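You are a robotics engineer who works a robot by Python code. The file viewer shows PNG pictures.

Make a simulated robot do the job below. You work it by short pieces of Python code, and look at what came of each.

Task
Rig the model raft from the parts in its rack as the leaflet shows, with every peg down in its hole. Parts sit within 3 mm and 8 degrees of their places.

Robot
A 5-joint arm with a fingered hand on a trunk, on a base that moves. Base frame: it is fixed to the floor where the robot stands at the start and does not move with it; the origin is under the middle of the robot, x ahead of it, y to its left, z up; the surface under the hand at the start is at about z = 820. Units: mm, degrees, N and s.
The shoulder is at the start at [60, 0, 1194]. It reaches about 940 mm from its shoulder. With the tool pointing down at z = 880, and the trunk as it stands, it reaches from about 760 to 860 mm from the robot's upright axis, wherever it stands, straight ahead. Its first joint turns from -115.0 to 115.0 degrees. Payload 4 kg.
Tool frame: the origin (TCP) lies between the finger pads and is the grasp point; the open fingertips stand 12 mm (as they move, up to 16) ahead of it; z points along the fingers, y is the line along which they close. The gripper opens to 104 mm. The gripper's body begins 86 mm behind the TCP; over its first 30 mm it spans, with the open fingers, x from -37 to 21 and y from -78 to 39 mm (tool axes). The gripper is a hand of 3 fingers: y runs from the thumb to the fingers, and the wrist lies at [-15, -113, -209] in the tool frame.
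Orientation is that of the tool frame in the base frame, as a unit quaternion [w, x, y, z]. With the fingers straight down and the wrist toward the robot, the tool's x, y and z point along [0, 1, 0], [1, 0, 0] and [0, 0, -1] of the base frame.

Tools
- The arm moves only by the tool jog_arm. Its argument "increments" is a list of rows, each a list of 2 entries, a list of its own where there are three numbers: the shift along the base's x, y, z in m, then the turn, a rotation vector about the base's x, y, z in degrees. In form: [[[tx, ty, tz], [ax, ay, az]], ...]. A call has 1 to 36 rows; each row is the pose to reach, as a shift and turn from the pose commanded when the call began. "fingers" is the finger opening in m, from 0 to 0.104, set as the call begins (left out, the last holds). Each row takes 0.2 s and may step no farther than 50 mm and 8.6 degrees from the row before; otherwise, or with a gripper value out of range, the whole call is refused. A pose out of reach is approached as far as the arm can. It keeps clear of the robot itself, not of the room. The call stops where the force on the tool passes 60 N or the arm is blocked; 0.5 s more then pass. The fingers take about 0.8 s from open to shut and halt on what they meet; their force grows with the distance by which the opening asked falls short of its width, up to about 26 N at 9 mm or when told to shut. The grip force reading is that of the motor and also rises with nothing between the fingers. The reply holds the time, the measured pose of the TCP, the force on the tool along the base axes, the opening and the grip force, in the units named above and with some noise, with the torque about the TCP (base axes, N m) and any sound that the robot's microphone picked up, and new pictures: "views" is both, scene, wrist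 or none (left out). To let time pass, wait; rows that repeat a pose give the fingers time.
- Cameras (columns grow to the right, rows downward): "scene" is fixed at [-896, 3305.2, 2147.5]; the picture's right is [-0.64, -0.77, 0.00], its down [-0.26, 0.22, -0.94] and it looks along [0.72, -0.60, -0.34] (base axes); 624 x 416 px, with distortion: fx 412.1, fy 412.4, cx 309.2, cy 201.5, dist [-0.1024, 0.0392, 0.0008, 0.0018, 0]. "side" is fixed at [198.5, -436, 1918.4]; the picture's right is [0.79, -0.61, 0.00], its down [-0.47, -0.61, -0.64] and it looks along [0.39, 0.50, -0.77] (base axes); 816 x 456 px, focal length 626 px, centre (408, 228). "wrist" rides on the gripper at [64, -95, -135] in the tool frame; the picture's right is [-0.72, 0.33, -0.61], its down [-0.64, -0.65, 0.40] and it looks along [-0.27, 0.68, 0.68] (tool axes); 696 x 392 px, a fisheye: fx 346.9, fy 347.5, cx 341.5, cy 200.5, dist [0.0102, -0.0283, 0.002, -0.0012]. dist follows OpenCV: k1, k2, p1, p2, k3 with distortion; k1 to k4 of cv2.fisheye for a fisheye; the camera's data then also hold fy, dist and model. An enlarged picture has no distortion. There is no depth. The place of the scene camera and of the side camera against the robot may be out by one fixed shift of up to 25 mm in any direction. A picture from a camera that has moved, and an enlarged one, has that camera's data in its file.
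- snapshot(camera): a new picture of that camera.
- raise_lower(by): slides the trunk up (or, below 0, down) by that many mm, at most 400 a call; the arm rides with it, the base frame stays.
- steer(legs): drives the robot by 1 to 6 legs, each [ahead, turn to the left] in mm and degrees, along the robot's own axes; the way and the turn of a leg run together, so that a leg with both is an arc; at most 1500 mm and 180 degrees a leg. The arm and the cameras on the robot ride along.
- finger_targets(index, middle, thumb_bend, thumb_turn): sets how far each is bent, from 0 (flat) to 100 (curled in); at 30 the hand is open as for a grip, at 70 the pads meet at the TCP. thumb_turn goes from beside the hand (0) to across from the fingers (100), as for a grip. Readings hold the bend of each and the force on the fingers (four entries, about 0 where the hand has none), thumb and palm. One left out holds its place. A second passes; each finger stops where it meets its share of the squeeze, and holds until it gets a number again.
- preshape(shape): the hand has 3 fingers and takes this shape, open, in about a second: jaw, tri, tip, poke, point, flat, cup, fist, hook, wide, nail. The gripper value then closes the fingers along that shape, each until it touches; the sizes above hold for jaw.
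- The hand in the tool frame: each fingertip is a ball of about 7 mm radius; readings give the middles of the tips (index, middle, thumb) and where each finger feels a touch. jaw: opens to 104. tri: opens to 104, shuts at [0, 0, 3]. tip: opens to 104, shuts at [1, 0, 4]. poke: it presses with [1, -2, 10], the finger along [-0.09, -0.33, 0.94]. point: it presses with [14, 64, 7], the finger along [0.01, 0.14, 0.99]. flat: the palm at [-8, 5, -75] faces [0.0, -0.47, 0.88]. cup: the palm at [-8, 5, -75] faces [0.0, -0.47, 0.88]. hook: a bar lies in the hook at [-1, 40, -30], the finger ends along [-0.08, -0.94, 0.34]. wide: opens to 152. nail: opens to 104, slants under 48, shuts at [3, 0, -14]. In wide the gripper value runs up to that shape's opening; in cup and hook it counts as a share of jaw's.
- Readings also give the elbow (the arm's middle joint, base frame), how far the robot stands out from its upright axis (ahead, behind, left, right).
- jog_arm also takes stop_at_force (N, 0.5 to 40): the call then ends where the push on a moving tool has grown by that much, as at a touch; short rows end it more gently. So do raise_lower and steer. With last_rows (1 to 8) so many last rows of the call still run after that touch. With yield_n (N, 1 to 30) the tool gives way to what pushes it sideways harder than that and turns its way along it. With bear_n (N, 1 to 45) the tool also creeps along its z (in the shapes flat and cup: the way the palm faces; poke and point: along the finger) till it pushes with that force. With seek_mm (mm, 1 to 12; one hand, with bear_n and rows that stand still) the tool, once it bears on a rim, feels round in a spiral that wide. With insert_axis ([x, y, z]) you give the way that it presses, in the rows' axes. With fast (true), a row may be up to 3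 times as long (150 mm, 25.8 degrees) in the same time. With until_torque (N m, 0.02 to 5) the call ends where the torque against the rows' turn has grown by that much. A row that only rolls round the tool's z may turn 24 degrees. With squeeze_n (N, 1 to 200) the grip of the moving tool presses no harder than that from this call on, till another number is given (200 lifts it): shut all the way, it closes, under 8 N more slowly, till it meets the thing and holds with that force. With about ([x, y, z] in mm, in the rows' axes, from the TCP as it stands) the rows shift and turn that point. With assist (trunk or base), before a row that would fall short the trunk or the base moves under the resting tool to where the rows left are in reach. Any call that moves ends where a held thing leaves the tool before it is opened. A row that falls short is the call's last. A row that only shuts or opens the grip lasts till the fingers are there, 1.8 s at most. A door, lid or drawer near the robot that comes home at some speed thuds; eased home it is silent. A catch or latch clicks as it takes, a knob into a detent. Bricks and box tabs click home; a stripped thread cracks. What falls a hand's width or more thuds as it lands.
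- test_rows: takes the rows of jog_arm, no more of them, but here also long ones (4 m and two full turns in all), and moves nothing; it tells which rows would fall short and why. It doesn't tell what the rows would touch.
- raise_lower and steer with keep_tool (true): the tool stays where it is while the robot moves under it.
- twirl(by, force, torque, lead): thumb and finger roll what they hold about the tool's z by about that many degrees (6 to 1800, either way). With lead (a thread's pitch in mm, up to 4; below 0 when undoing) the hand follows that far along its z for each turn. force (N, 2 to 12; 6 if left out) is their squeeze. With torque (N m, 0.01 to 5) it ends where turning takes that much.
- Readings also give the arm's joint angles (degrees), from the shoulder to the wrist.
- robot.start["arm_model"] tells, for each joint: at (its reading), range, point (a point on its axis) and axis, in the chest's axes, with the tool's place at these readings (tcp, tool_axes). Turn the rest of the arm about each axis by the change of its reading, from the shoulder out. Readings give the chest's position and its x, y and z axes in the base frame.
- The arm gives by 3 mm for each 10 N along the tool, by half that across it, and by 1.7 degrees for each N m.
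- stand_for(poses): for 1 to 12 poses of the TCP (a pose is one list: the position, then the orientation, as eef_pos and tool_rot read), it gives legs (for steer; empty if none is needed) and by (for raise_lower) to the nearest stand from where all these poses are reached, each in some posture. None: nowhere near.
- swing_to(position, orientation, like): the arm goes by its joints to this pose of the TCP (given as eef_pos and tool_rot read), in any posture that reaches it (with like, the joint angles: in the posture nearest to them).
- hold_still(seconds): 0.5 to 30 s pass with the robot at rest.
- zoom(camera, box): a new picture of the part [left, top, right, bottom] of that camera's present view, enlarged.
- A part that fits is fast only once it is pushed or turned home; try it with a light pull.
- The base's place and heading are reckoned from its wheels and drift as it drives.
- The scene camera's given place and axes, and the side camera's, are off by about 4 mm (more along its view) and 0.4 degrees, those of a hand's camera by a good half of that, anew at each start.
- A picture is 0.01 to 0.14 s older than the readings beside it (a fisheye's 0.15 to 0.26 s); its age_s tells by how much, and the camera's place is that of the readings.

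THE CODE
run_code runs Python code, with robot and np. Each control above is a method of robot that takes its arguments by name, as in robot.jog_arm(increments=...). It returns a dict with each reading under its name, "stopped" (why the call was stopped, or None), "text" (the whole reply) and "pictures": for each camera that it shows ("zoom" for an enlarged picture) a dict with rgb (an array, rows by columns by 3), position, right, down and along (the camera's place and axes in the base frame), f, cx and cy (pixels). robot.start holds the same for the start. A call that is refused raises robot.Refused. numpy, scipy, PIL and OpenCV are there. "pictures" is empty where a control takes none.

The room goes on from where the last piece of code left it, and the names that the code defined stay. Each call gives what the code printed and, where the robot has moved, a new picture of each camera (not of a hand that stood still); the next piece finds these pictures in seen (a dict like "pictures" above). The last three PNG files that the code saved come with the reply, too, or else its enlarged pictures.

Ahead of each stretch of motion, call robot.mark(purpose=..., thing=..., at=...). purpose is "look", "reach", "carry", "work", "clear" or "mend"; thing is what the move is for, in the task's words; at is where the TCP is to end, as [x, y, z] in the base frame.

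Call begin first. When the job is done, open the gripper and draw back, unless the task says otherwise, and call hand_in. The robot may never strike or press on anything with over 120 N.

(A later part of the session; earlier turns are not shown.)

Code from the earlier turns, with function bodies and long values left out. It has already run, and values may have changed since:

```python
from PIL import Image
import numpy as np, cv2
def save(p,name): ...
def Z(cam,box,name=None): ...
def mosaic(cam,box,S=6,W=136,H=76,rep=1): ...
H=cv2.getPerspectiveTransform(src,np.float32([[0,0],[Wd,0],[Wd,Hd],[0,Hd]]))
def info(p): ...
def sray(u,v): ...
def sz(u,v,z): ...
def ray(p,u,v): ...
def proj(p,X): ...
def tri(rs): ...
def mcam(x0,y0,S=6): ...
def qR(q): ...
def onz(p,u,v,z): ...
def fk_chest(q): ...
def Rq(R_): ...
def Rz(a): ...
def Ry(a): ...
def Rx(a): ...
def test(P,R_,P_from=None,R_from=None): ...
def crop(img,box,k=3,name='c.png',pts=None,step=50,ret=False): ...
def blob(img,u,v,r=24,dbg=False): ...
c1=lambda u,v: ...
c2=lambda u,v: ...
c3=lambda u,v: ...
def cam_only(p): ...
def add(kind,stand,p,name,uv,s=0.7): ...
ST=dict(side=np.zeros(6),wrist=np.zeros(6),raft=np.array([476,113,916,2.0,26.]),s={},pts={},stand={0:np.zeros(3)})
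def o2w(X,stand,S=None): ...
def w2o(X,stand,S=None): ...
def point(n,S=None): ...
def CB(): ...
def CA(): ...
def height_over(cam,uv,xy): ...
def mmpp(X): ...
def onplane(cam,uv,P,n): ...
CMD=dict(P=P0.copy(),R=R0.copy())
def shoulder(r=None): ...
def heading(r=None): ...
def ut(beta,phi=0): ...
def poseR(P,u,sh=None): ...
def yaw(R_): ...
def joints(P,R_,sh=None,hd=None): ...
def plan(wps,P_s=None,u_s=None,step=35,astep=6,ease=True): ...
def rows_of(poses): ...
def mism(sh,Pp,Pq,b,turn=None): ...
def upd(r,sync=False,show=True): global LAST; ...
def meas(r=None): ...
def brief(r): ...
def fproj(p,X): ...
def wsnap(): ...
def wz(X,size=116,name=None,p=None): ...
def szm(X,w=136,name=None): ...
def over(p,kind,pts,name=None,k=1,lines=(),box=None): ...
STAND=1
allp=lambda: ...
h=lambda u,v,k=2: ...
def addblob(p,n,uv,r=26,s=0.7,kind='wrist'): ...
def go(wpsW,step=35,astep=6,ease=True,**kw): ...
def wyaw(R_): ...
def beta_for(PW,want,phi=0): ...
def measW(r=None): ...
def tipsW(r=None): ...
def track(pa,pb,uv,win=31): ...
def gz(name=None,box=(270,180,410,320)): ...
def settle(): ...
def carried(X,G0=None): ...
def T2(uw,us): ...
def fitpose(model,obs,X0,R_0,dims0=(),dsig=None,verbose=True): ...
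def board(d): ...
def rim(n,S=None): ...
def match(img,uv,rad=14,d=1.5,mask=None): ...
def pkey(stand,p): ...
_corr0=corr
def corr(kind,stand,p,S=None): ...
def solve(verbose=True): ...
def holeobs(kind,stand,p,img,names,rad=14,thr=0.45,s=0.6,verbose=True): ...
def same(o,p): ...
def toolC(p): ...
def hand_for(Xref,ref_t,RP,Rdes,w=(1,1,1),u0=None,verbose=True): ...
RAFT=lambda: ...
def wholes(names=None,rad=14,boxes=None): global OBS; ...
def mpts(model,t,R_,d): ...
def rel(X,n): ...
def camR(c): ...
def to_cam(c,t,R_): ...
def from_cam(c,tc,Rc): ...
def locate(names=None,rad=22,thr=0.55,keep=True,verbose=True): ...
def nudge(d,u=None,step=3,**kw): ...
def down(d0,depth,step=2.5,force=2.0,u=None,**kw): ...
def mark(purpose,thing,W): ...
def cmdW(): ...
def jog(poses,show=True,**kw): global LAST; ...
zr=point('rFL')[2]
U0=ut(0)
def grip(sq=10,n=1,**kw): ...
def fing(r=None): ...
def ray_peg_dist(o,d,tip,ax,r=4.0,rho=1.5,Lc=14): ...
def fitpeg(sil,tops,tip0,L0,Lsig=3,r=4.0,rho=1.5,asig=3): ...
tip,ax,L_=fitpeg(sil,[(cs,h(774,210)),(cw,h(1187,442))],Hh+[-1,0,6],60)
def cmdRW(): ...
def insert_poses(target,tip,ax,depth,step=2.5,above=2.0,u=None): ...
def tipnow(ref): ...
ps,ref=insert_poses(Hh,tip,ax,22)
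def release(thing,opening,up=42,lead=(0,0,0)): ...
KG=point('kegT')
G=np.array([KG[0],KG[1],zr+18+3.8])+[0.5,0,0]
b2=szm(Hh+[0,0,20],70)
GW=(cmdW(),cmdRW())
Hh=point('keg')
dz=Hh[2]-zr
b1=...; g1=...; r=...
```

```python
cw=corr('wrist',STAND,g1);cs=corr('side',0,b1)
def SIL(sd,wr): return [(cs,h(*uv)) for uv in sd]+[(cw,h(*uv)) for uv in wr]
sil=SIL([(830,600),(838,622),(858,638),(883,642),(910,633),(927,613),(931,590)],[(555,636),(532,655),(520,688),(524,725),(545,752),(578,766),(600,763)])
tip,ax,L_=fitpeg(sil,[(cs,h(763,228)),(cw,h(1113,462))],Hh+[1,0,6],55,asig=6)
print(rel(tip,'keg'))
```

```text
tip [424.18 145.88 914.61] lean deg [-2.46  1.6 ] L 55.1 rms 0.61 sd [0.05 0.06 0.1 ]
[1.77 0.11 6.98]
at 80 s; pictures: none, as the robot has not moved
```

```python
ps,ref=insert_poses(Hh,tip,ax,22)
r=jog(ps,stop_at_force=3);print(rel(tipnow(ref),'keg'));fing();settle()
b1=szm(Hh+[0,0,20],70);over(b1,'side',[Hh+[0,0,KG[2]-zr]],'c2.png',k=1)
```

```text
t 82.7 stop stopped in row 12: the force on the tool changed by as much as was asked; the commanded pose now lies on the row's line, as far along as the tool got P [420.8 151.6 929.7] dP [-1.08 -0.54  0.  ] dR [ 0.16  0.21 -0.21] yaw -20.3 F [-0.3, 0.3, 2.7] open 19.2 grip 10.0 ff [6.7, 4.4, 0.0, 0.0, 9.7, 0.0]
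[  0.     0.   -18.27]
[[9.3, 16.6, 3.8], [-7.3, 16.4, 4.2], [-0.7, -20.0, 3.2]] [[7.1, 11.7, 4.7], [-5.8, 11.9, 2.3], [0.0, -14.4, 4.6]] T [0.0, 0.01, -0.03] Fm None
at 83 s; pictures: scene, wrist, side, c2.png
```

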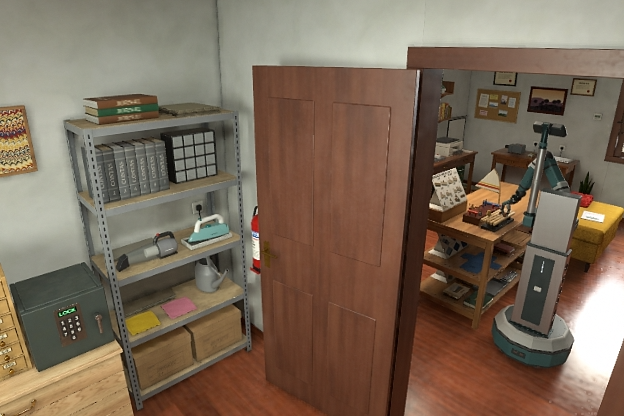

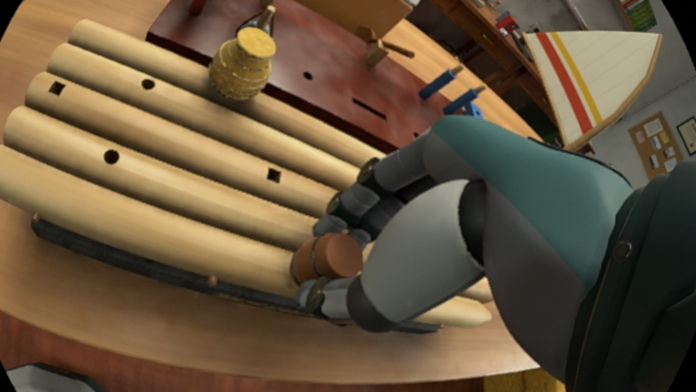

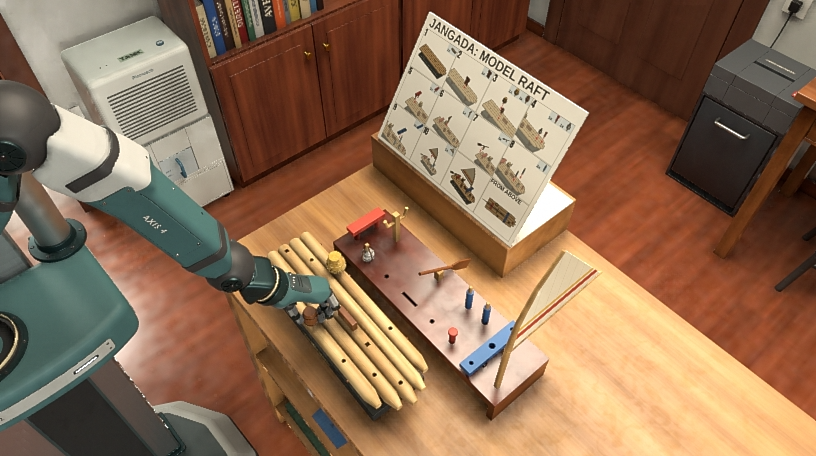

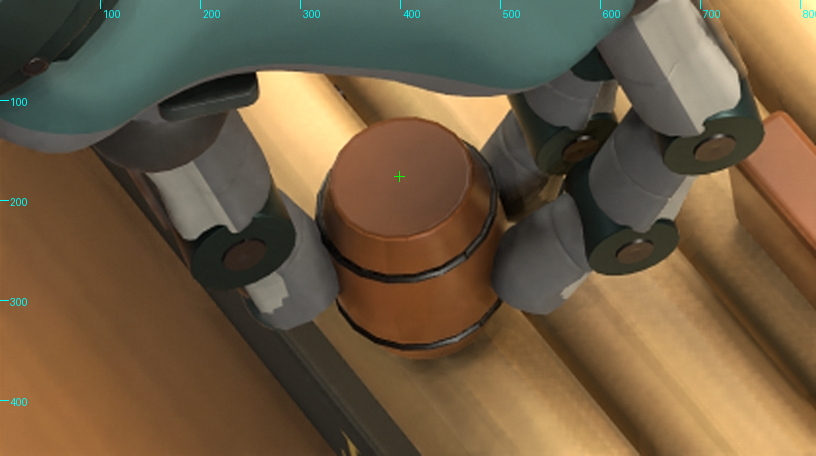

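```python
acc=[]
for i in range(8): acc.append(Z('side',[476,190,526,234])['rgb'].astype(float))
zz=Z('side',[476,190,526,234]);s=zz['f']/626
M=np.array([[s/6,0,(370-408)*s+zz['cx']],[0,s/6,(0-228)*s+zz['cy']],[0,0,1]])
T=np.array([[4,0,-4*1780],[0,4,-4*1500],[0,0,1.]])
im=cv2.warpPerspective(np.mean(acc,0).astype(np.uint8),T@H@np.linalg.inv(M),(2300,900),flags=cv2.INTER_CUBIC)
Image.fromarray(im[:,700:]).save('c1.png')
AN=point('anchT');print(AN)
b1=szm(AN+[0,0,-20],50);cs=corr('side',0,b1)
ring=lambda c,r_:[c+[r_*np.cos(t),r_*np.sin(t),0] for t in np.linspace(0,2*np.pi,25)]
over(b1,'side',[[AN[0],AN[1],zr+z] for z in(0,10,20,30)],'c2.png',k=2,lines=[ring(np.array([AN[0],AN[1],zr+13]),13)])
```

```text
[597.84 217.66 927.56]
at 83 s; pictures: c1.png, c2.png
```

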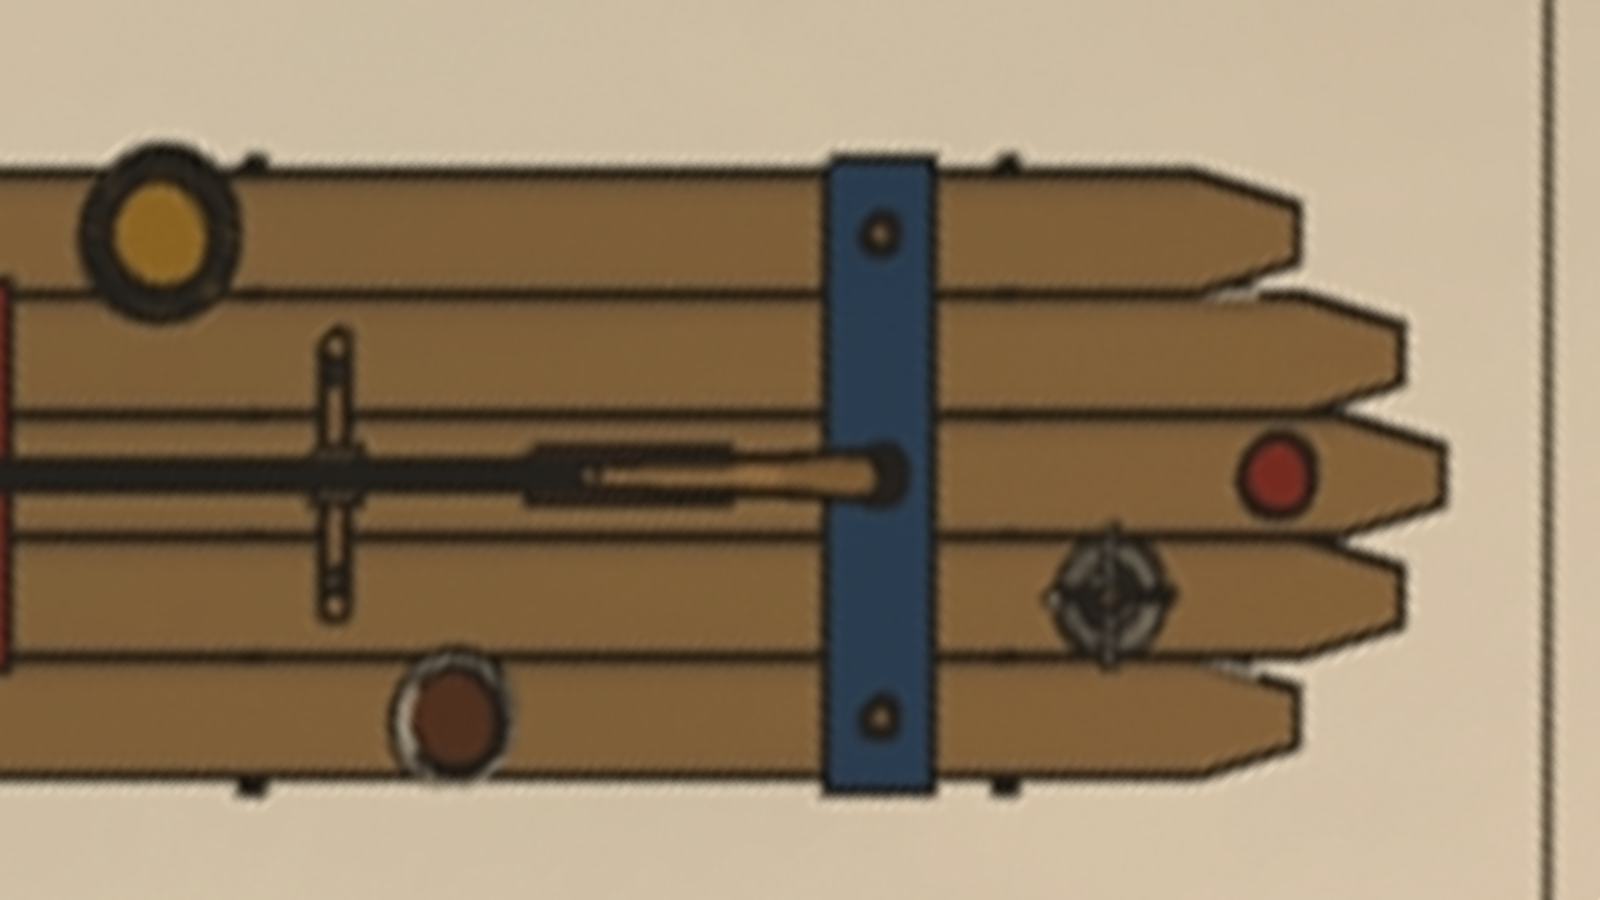

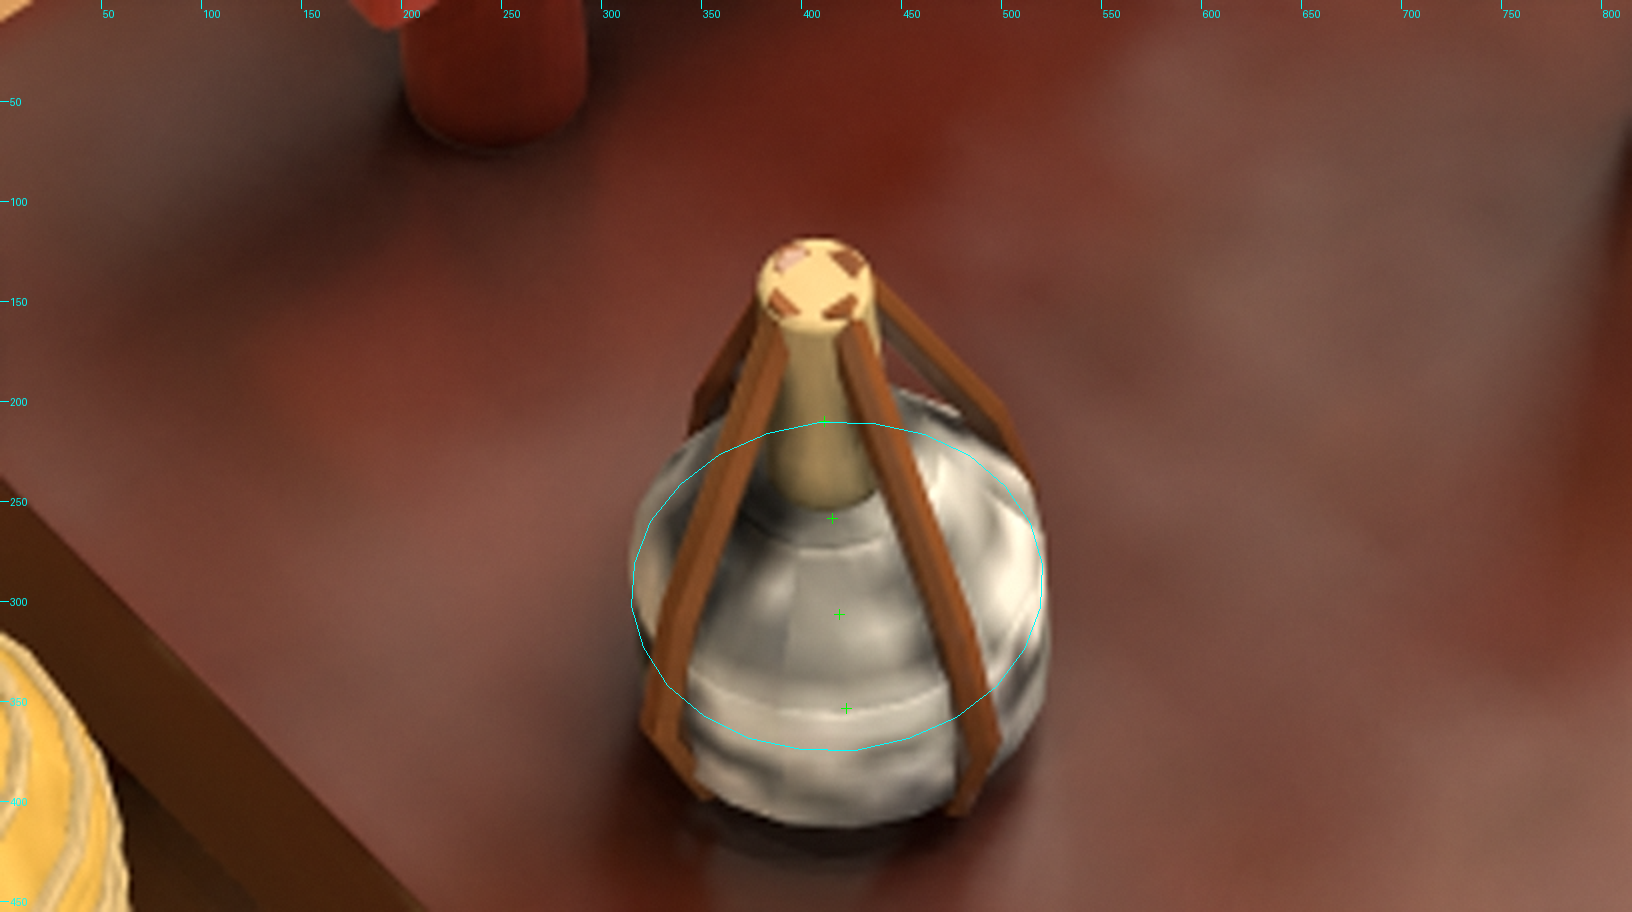

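```python
release('keg',0.042)
r=go([(cmdW()+[2,2,48],CMD['R'][2])],step=25)
r=robot.preshape(shape='tip');upd(r)
UA=ut(-12);C=np.array([AN[0],AN[1],zr+12.5]);Rg=Rz(ST['stand'][STAND][2])@poseR(w2o(C,STAND),UA);G=C-Rg@[0.3,0,3.3]+[0.4,0.3,-0.4];print(G,yaw(Rg))
mark('reach','anchor',G)
r=go([([520,185,992],ut(-6)),(G+[-6,-4,66],UA),(G+[0,-1,40],UA)],fingers=0.040,step=30);fing();settle()
cw=locate();b1=szm(AN+[20,0,10],100);g1=wz(AN+[10,0,0],170)
over(g1,'wrist',list(tipsW())+[AN],'c1.png');over(b1,'side',list(tipsW())+[AN],'c2.png')
print([G+Rg@np.array(x) for x in [(0,44,-10),(4,48,-28),(13,48,-28),(-13,41,-31)]],point('fkN'))
```

```text
t 85.1 stop None P [421.  152.8 978.8] dP [-2.86 -1.37  0.1 ] dR [ 0.32  0.18 -0.36] yaw -20.2 F [0.3, 0.2, 0.2] open 40.1 grip 0.1 ff [0.0, 0.1, 0.1, 0.1, 0.0, 0.0]
t 86.0 stop None P [421.  152.7 978.4] dP [-2.86 -1.47 -0.3 ] dR [ 0.25  0.27 -0.36] yaw -20.2 F [-0.3, 0.1, -0.3] open 90.2 grip 0.1 ff [0.0, 0.0, 0.1, 0.0, 0.0, 0.0]
[597.83 217.07 899.04] -24.415229785061783
t 88.6 stop None P [594.8 225.1 938.3] dP [-1.74 -0.65 -0.74] dR [ 0.1   0.31 -0.27] yaw -24.2 F [-0.2, 0.6, -0.2] open 39.3 grip 0.0 ff [0.0, 0.0, 0.0, 0.0, 0.0, 0.0]
[[0.1, 26.4, 3.8], [-9.5, -4.2, -46.8], [0.5, -27.7, 3.1]] None T [0.01, 0.0, 0.0] Fm None
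located ['postF'] bad [] [ 0.07  0.34 -0.49  0.12 -0.01  0.01] rms 0.40
[array([637.04, 196.99, 908.82]), array([640.75, 195.49, 927.26]), array([644.39, 203.5 , 929.13]), array([627.24, 182.67, 926.66])] [645.07 220.4  961.72]
at 89 s; pictures: scene, wrist, side, c1.png, c2.png
```

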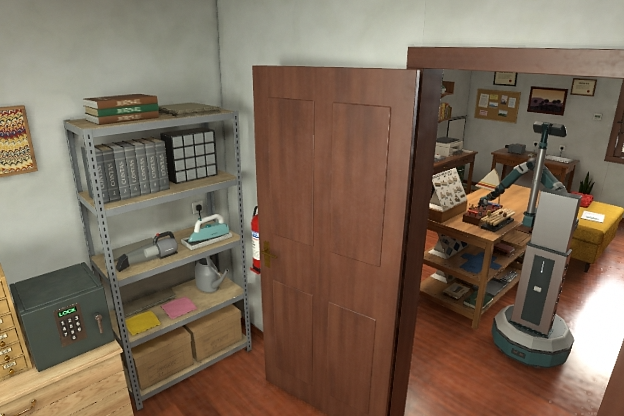

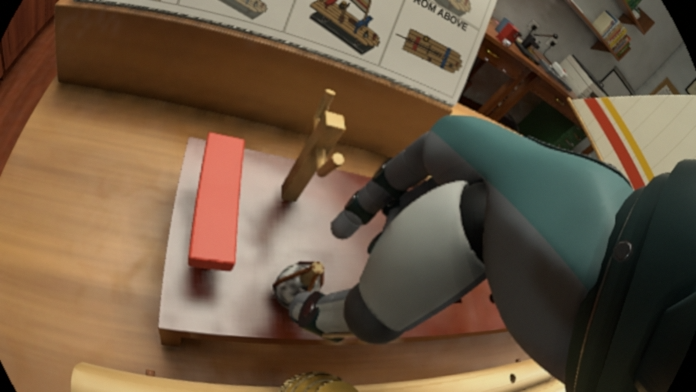

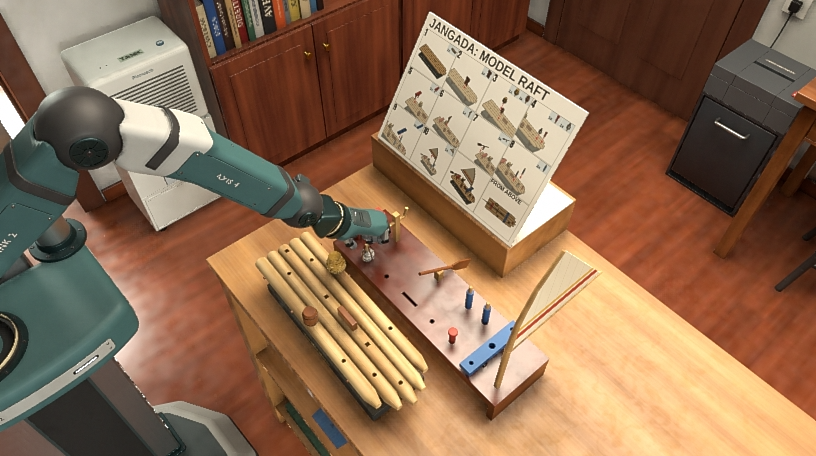

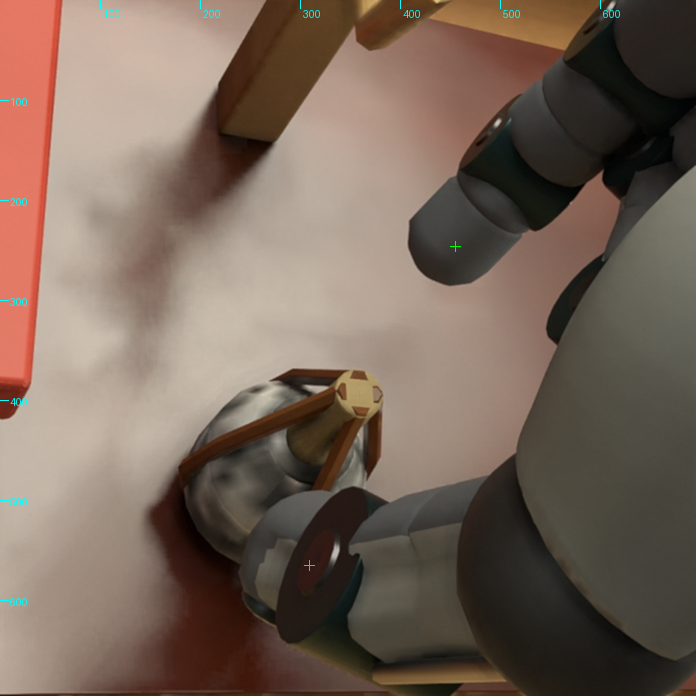

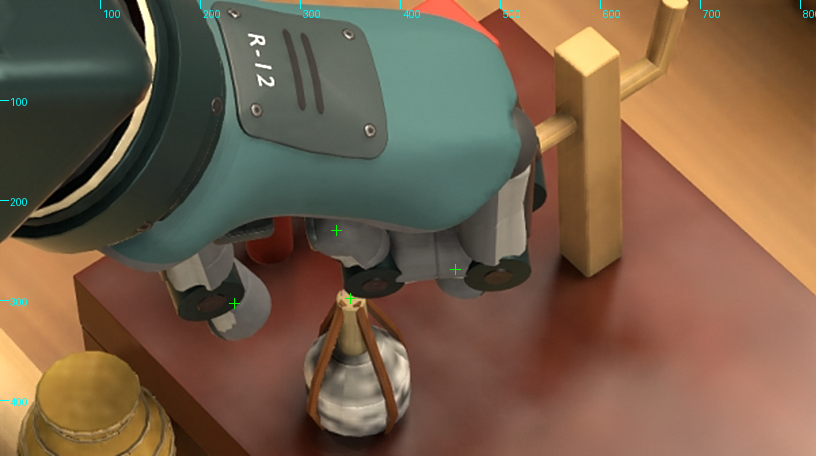

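```python
CAMT=np.array([64,-95,-135.])
def true_off(p=None):
    p=p or wsnap();c=corr('wrist',STAND,p);e=ST['pose'].get(pkey(STAND,p),np.zeros(6))
    pos=_corr0('wrist',STAND,p,{**ST,'wrist':np.zeros(6)})['position']+e[:3]
    a=pos-cmdRW()@CAMT-cmdW();b=measW()[0]-cmdW();return a,b
print(true_off())
cw=corr('wrist',STAND,g1);print(proj(cw,AN),proj(cw,point('fkBase')))
X=onz(cw,358,395,AN[2]);print('anchor top seen',X-AN)
```

```text
(array([-0.15, -1.99,  0.11]), array([-1.85, -0.73, -0.64]))
[359.3  394.71] [274.29 142.79]
anchor top seen [-0.06  0.2   0.  ]
at 89 s; pictures: none, as the robot has not moved
```

```python
OFF=np.array([-1.0,-1.2,0.2])   # true minus commanded
G=C-Rg@[0.3,-0.3,3.3]-OFF
r=go([(G+[0,-0.3,15],UA),(G,UA)],step=10,ease=False,stop_at_force=3)
r=grip(9);fing()
g0=gz('c1.png');b1=szm(AN+[0,0,-20],70,'c2.png')
```

```text
t 91.3 stop None P [596.4 227.8 900.1] dP [-1.    0.26  0.86] dR [ 0.35  0.32 -0.27] yaw -24.0 F [0.3, -0.4, 0.4] open 39.3 grip 0.1 ff [0.0, 0.0, 0.0, 0.0, 0.0, 0.1]
t 92.8 stop None P [596.9 227.8 899.8] dP [-0.5   0.26  0.56] dR [ 0.23  0.51 -0.25] yaw -24.0 F [0.3, 0.5, 0.2] open 19.6 grip 9.1 ff [7.9, 0.0, 0.0, 0.0, 7.9, 0.0]
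[[0.9, 16.0, 4.0], [-8.9, -4.2, -51.9], [0.2, -19.0, 2.6]] [[0.9, 12.3, 4.6], None, [-0.2, -14.1, 3.3]] T [-0.01, -0.01, -0.01] Fm [-0.01, 0.13, 0.13]
at 93 s; pictures: scene, wrist, side, c1.png, c2.png
```

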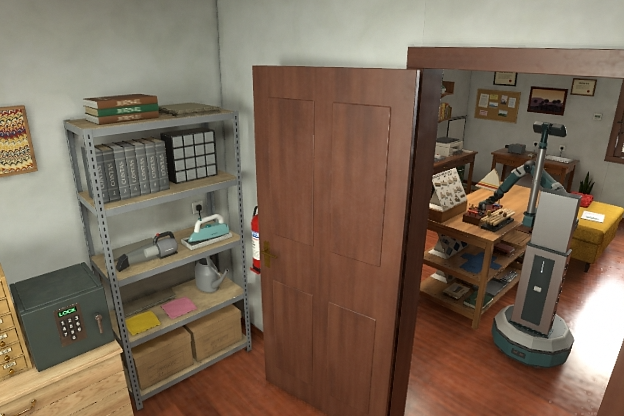

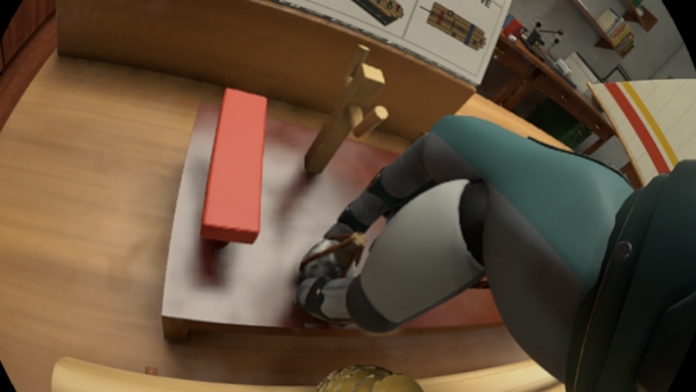

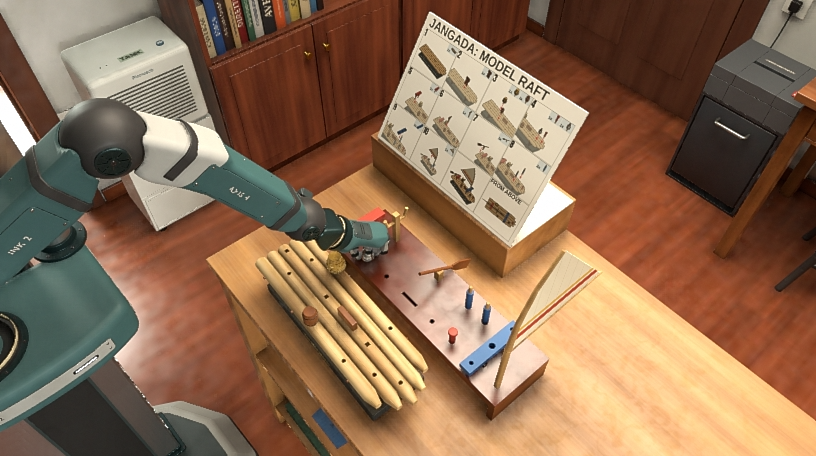

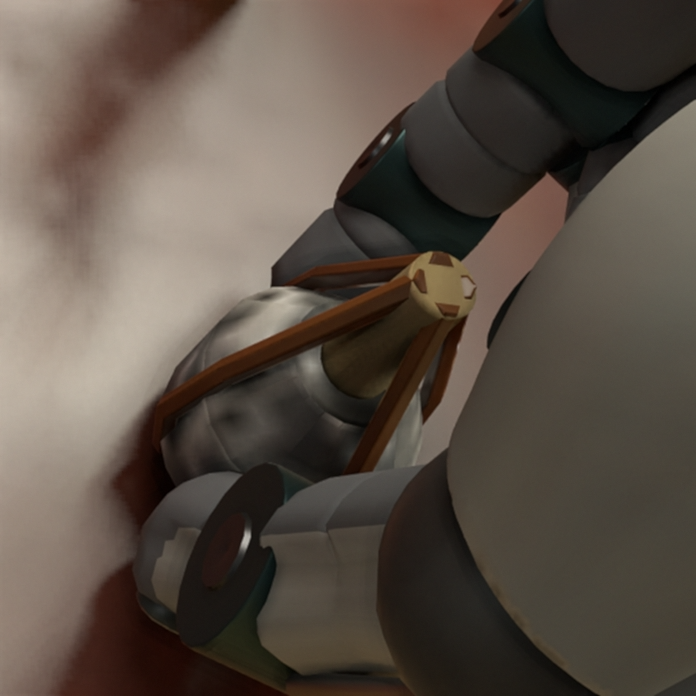

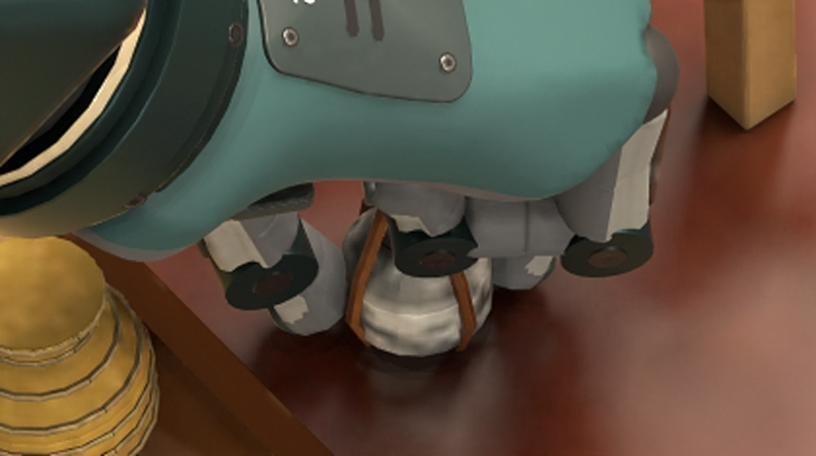

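```python
GW=(cmdW(),cmdRW());Hh=point('anchor');dz=Hh[2]-zr
tip0=np.array([AN[0],AN[1],zr-19.3]);ref=GW[1].T@(tip0-GW[0])
def over_hole(X,ref,u):
    P=np.array(X,float);Qs=Rz(ST['stand'][STAND][2])
    for i in range(5): P=X-Qs@poseR(w2o(P,STAND),u)@ref
    return P
tgt=over_hole(Hh+[0,0,5.5],ref,UA)
mark('carry','anchor',tgt-[0,0,25])
r=go([(cmdW()+[0,0,23],UA)],step=8,ease=False,stop_at_force=4)
if not r['stopped']:
    r=go([(cmdW()+[-3,-8,28],UA),([565,120,972],UA),([490,28,968],UA),(tgt+[2,2,10],UA),(tgt,UA)],step=30);fing();settle()
    cw=locate()
    g1=wz(Hh+[0,0,25],130);b1=szm(Hh+[0,0,30],70)
    over(g1,'wrist',[],'c1.png',k=2,lines=[rim('anchor')]);over(b1,'side',[],'c2.png',k=2,lines=[rim('anchor')])
```

```text
t 94.1 stop None P [595.  227.4 923.1] dP [-2.4  -0.14  0.86] dR [ 0.2   0.35 -0.27] yaw -24.0 F [0.8, -1.2, -0.2] open 20.2 grip 8.7 ff [8.6, 0.0, 0.0, 0.0, 8.8, 0.1]
t 97.1 stop None P [455.4  -2.1 949.1] dP [0.14 0.58 1.2 ] dR [0.18 0.06 0.02] yaw -49.2 F [0.3, -0.9, 0.1] open 20.2 grip 8.8 ff [8.7, 0.1, 0.1, 0.1, 8.7, 0.0]
[[0.3, 15.8, 4.1], [-9.2, -4.1, -59.4], [0.2, -19.0, 2.6]] [[-0.9, 11.6, 4.1], None, [0.2, -13.9, 2.5]] T [0.0, 0.01, 0.01] Fm None
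located ['mast', 'postF', 'postN'] bad [] [ 0.18  1.02 -1.14  0.11 -0.   -0.06] rms 0.61
at 98 s; pictures: scene, wrist, side, c1.png, c2.png
```

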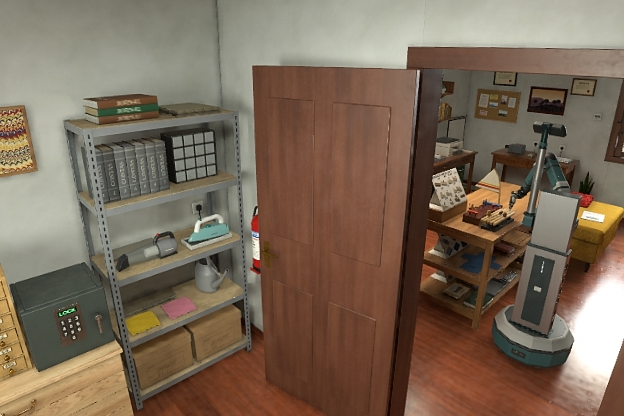

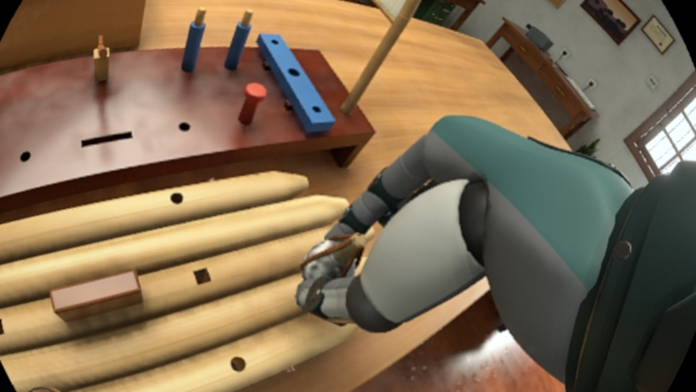

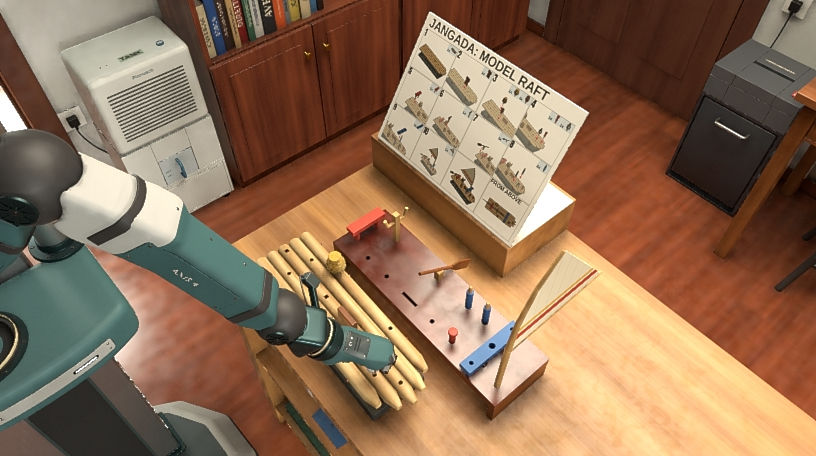

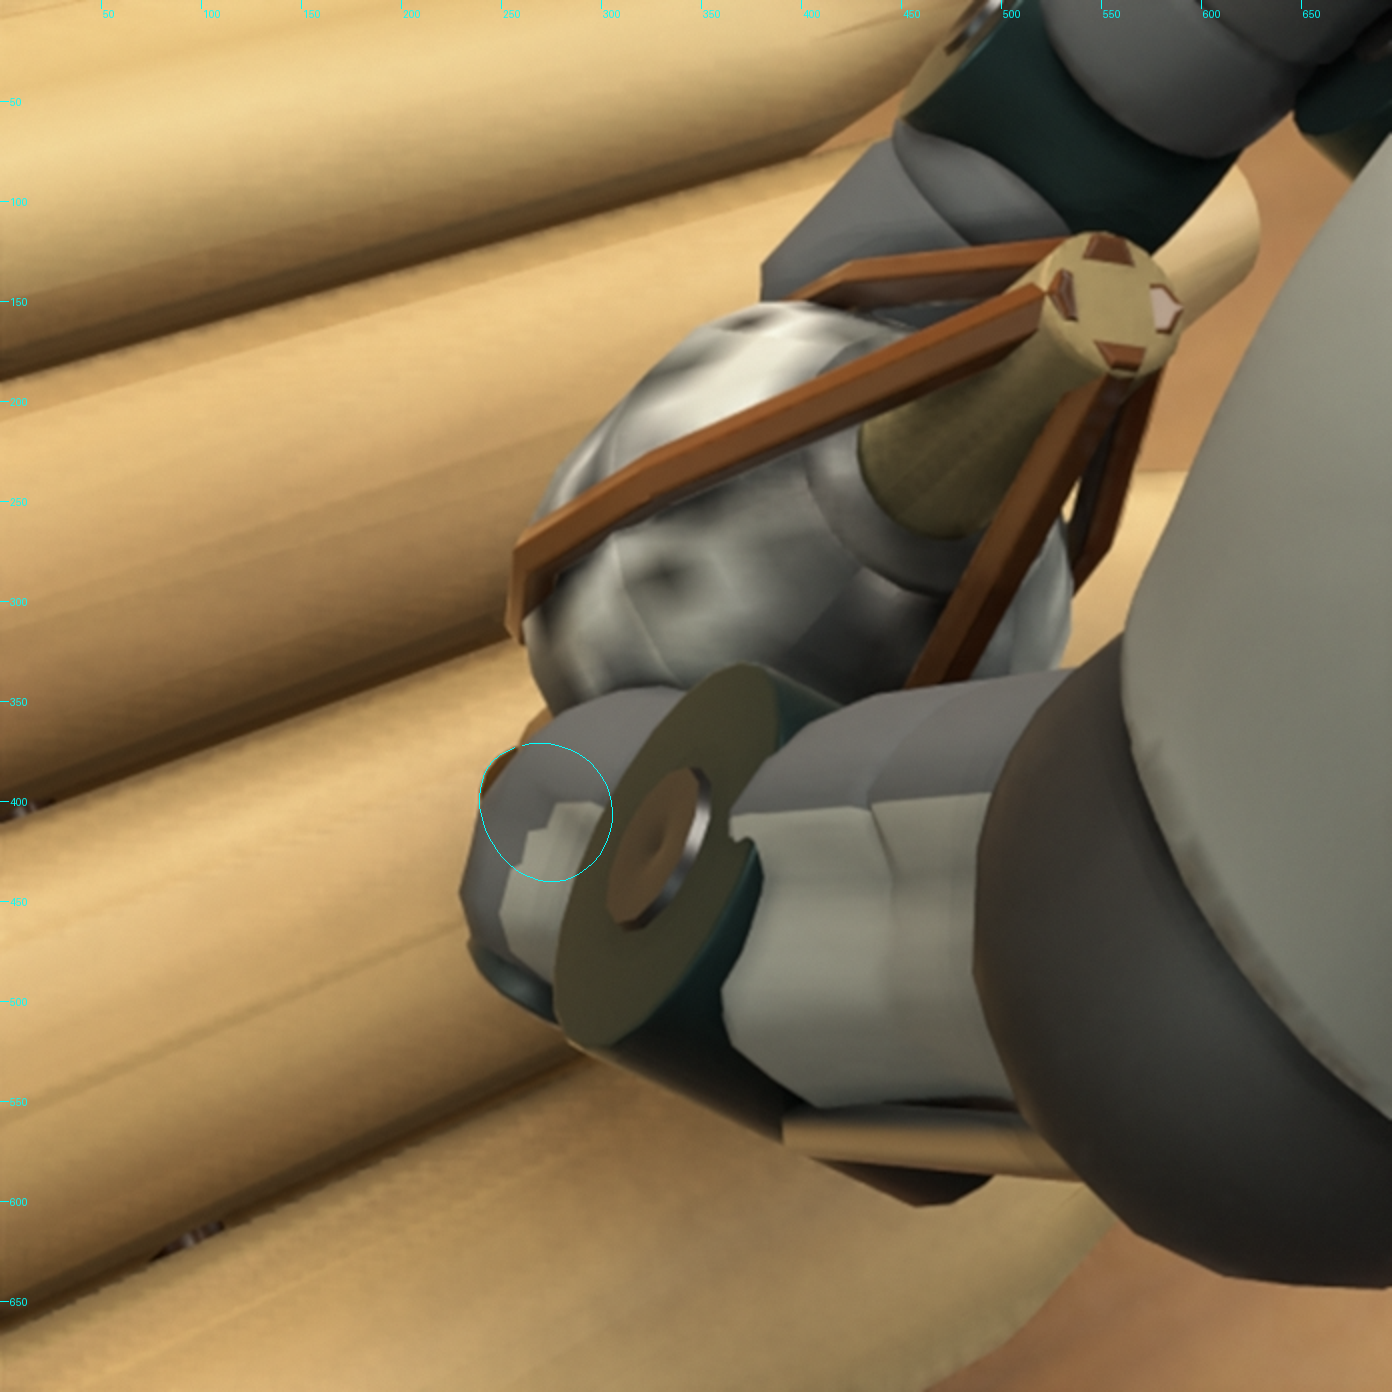

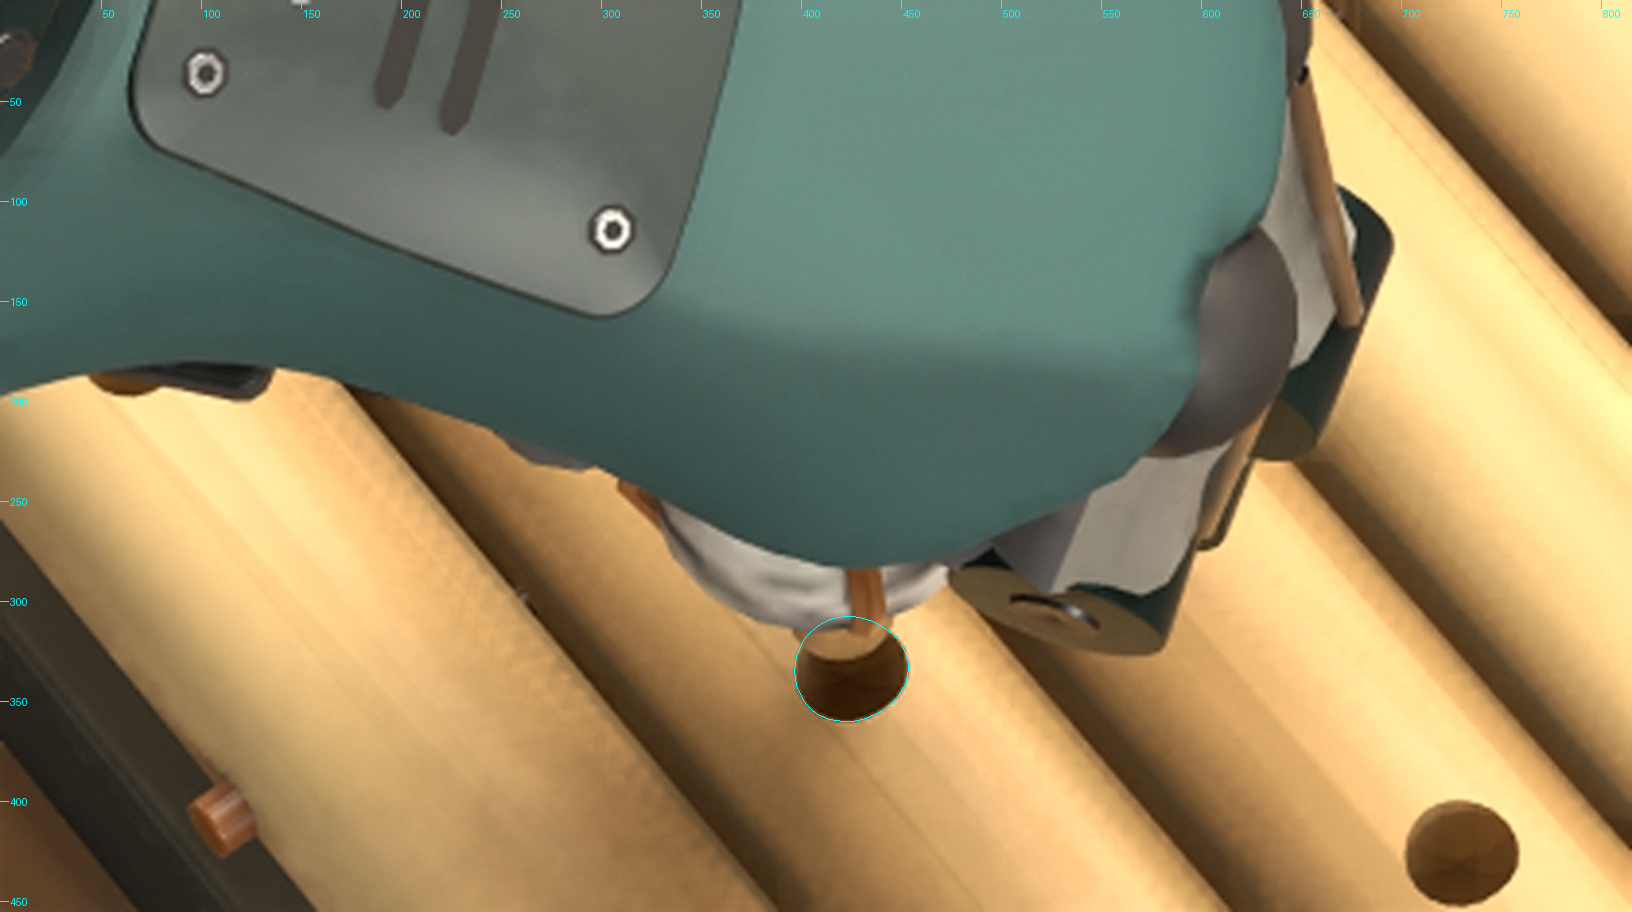

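```python
cw=corr('wrist',STAND,g1);cs=corr('side',0,b1)
sil=SIL([(793,632),(805,650),(825,660),(845,661),(868,654),(886,640)],[(520,740),(530,720),(548,708)])
tip,ax,L_=fitpeg(sil,[(cw,h(1112,305))],Hh+[0,0,6],63.1,Lsig=.4,asig=2)
print(rel(tip,'anchor'),rel(tipnow(ref),'anchor'),true_off())
```

```text
tip [453.25  -9.77 913.99] lean deg [-0.69 -0.28] L 63.1 rms 0.51 sd [0.06 0.09 0.17]
[0.14 0.79 6.36] [-0.  -0.   5.5] (array([-0.28, -0.81,  1.4 ]), array([0.14, 0.68, 1.3 ]))
at 98 s; pictures: none, as the robot has not moved
```

```python
ps,ref=insert_poses(Hh,tip,ax,22)
r=jog(ps,stop_at_force=3);print(rel(tipnow(ref),'anchor'));fing();settle()
cw=locate();g1=wz(Hh+[0,0,25],116)
top=Hh+[0,0,43.8]
over(g1,'wrist',[top],'c1.png',k=2,lines=[[top+RAFT()@[3*np.cos(a),3*np.sin(a),0],Hh+RAFT()@[14.5*np.cos(a),14.5*np.sin(a),12]] for a in np.radians([0,90,180,270])])
```

```text
t 100.6 stop stopped in row 12: the force on the tool changed by as much as was asked; the commanded pose now lies on the row's line, as far along as the tool got P [454.8  -4.8 922.6] dP [-0.77 -1.5   0.  ] dR [ 0.52  0.13 -0.52] yaw -49.0 F [-0.3, 0.2, 1.7] open 21.2 grip 8.7 ff [7.8, 0.0, 0.0, 0.1, 8.5, 0.0]
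[ -0.    -0.   -18.94]
[[0.9, 15.9, 3.4], [-9.2, -4.1, -59.4], [1.3, -19.3, 2.5]] [[1.5, 12.2, 3.6], None, [1.2, -14.2, 3.1]] T [-0.04, 0.01, 0.01] Fm None
located ['mast', 'postF', 'postN'] bad [] [-0.13  0.04 -0.77  0.02  0.04  0.14] rms 0.42
at 101 s; pictures: scene, wrist, side, c1.png
```

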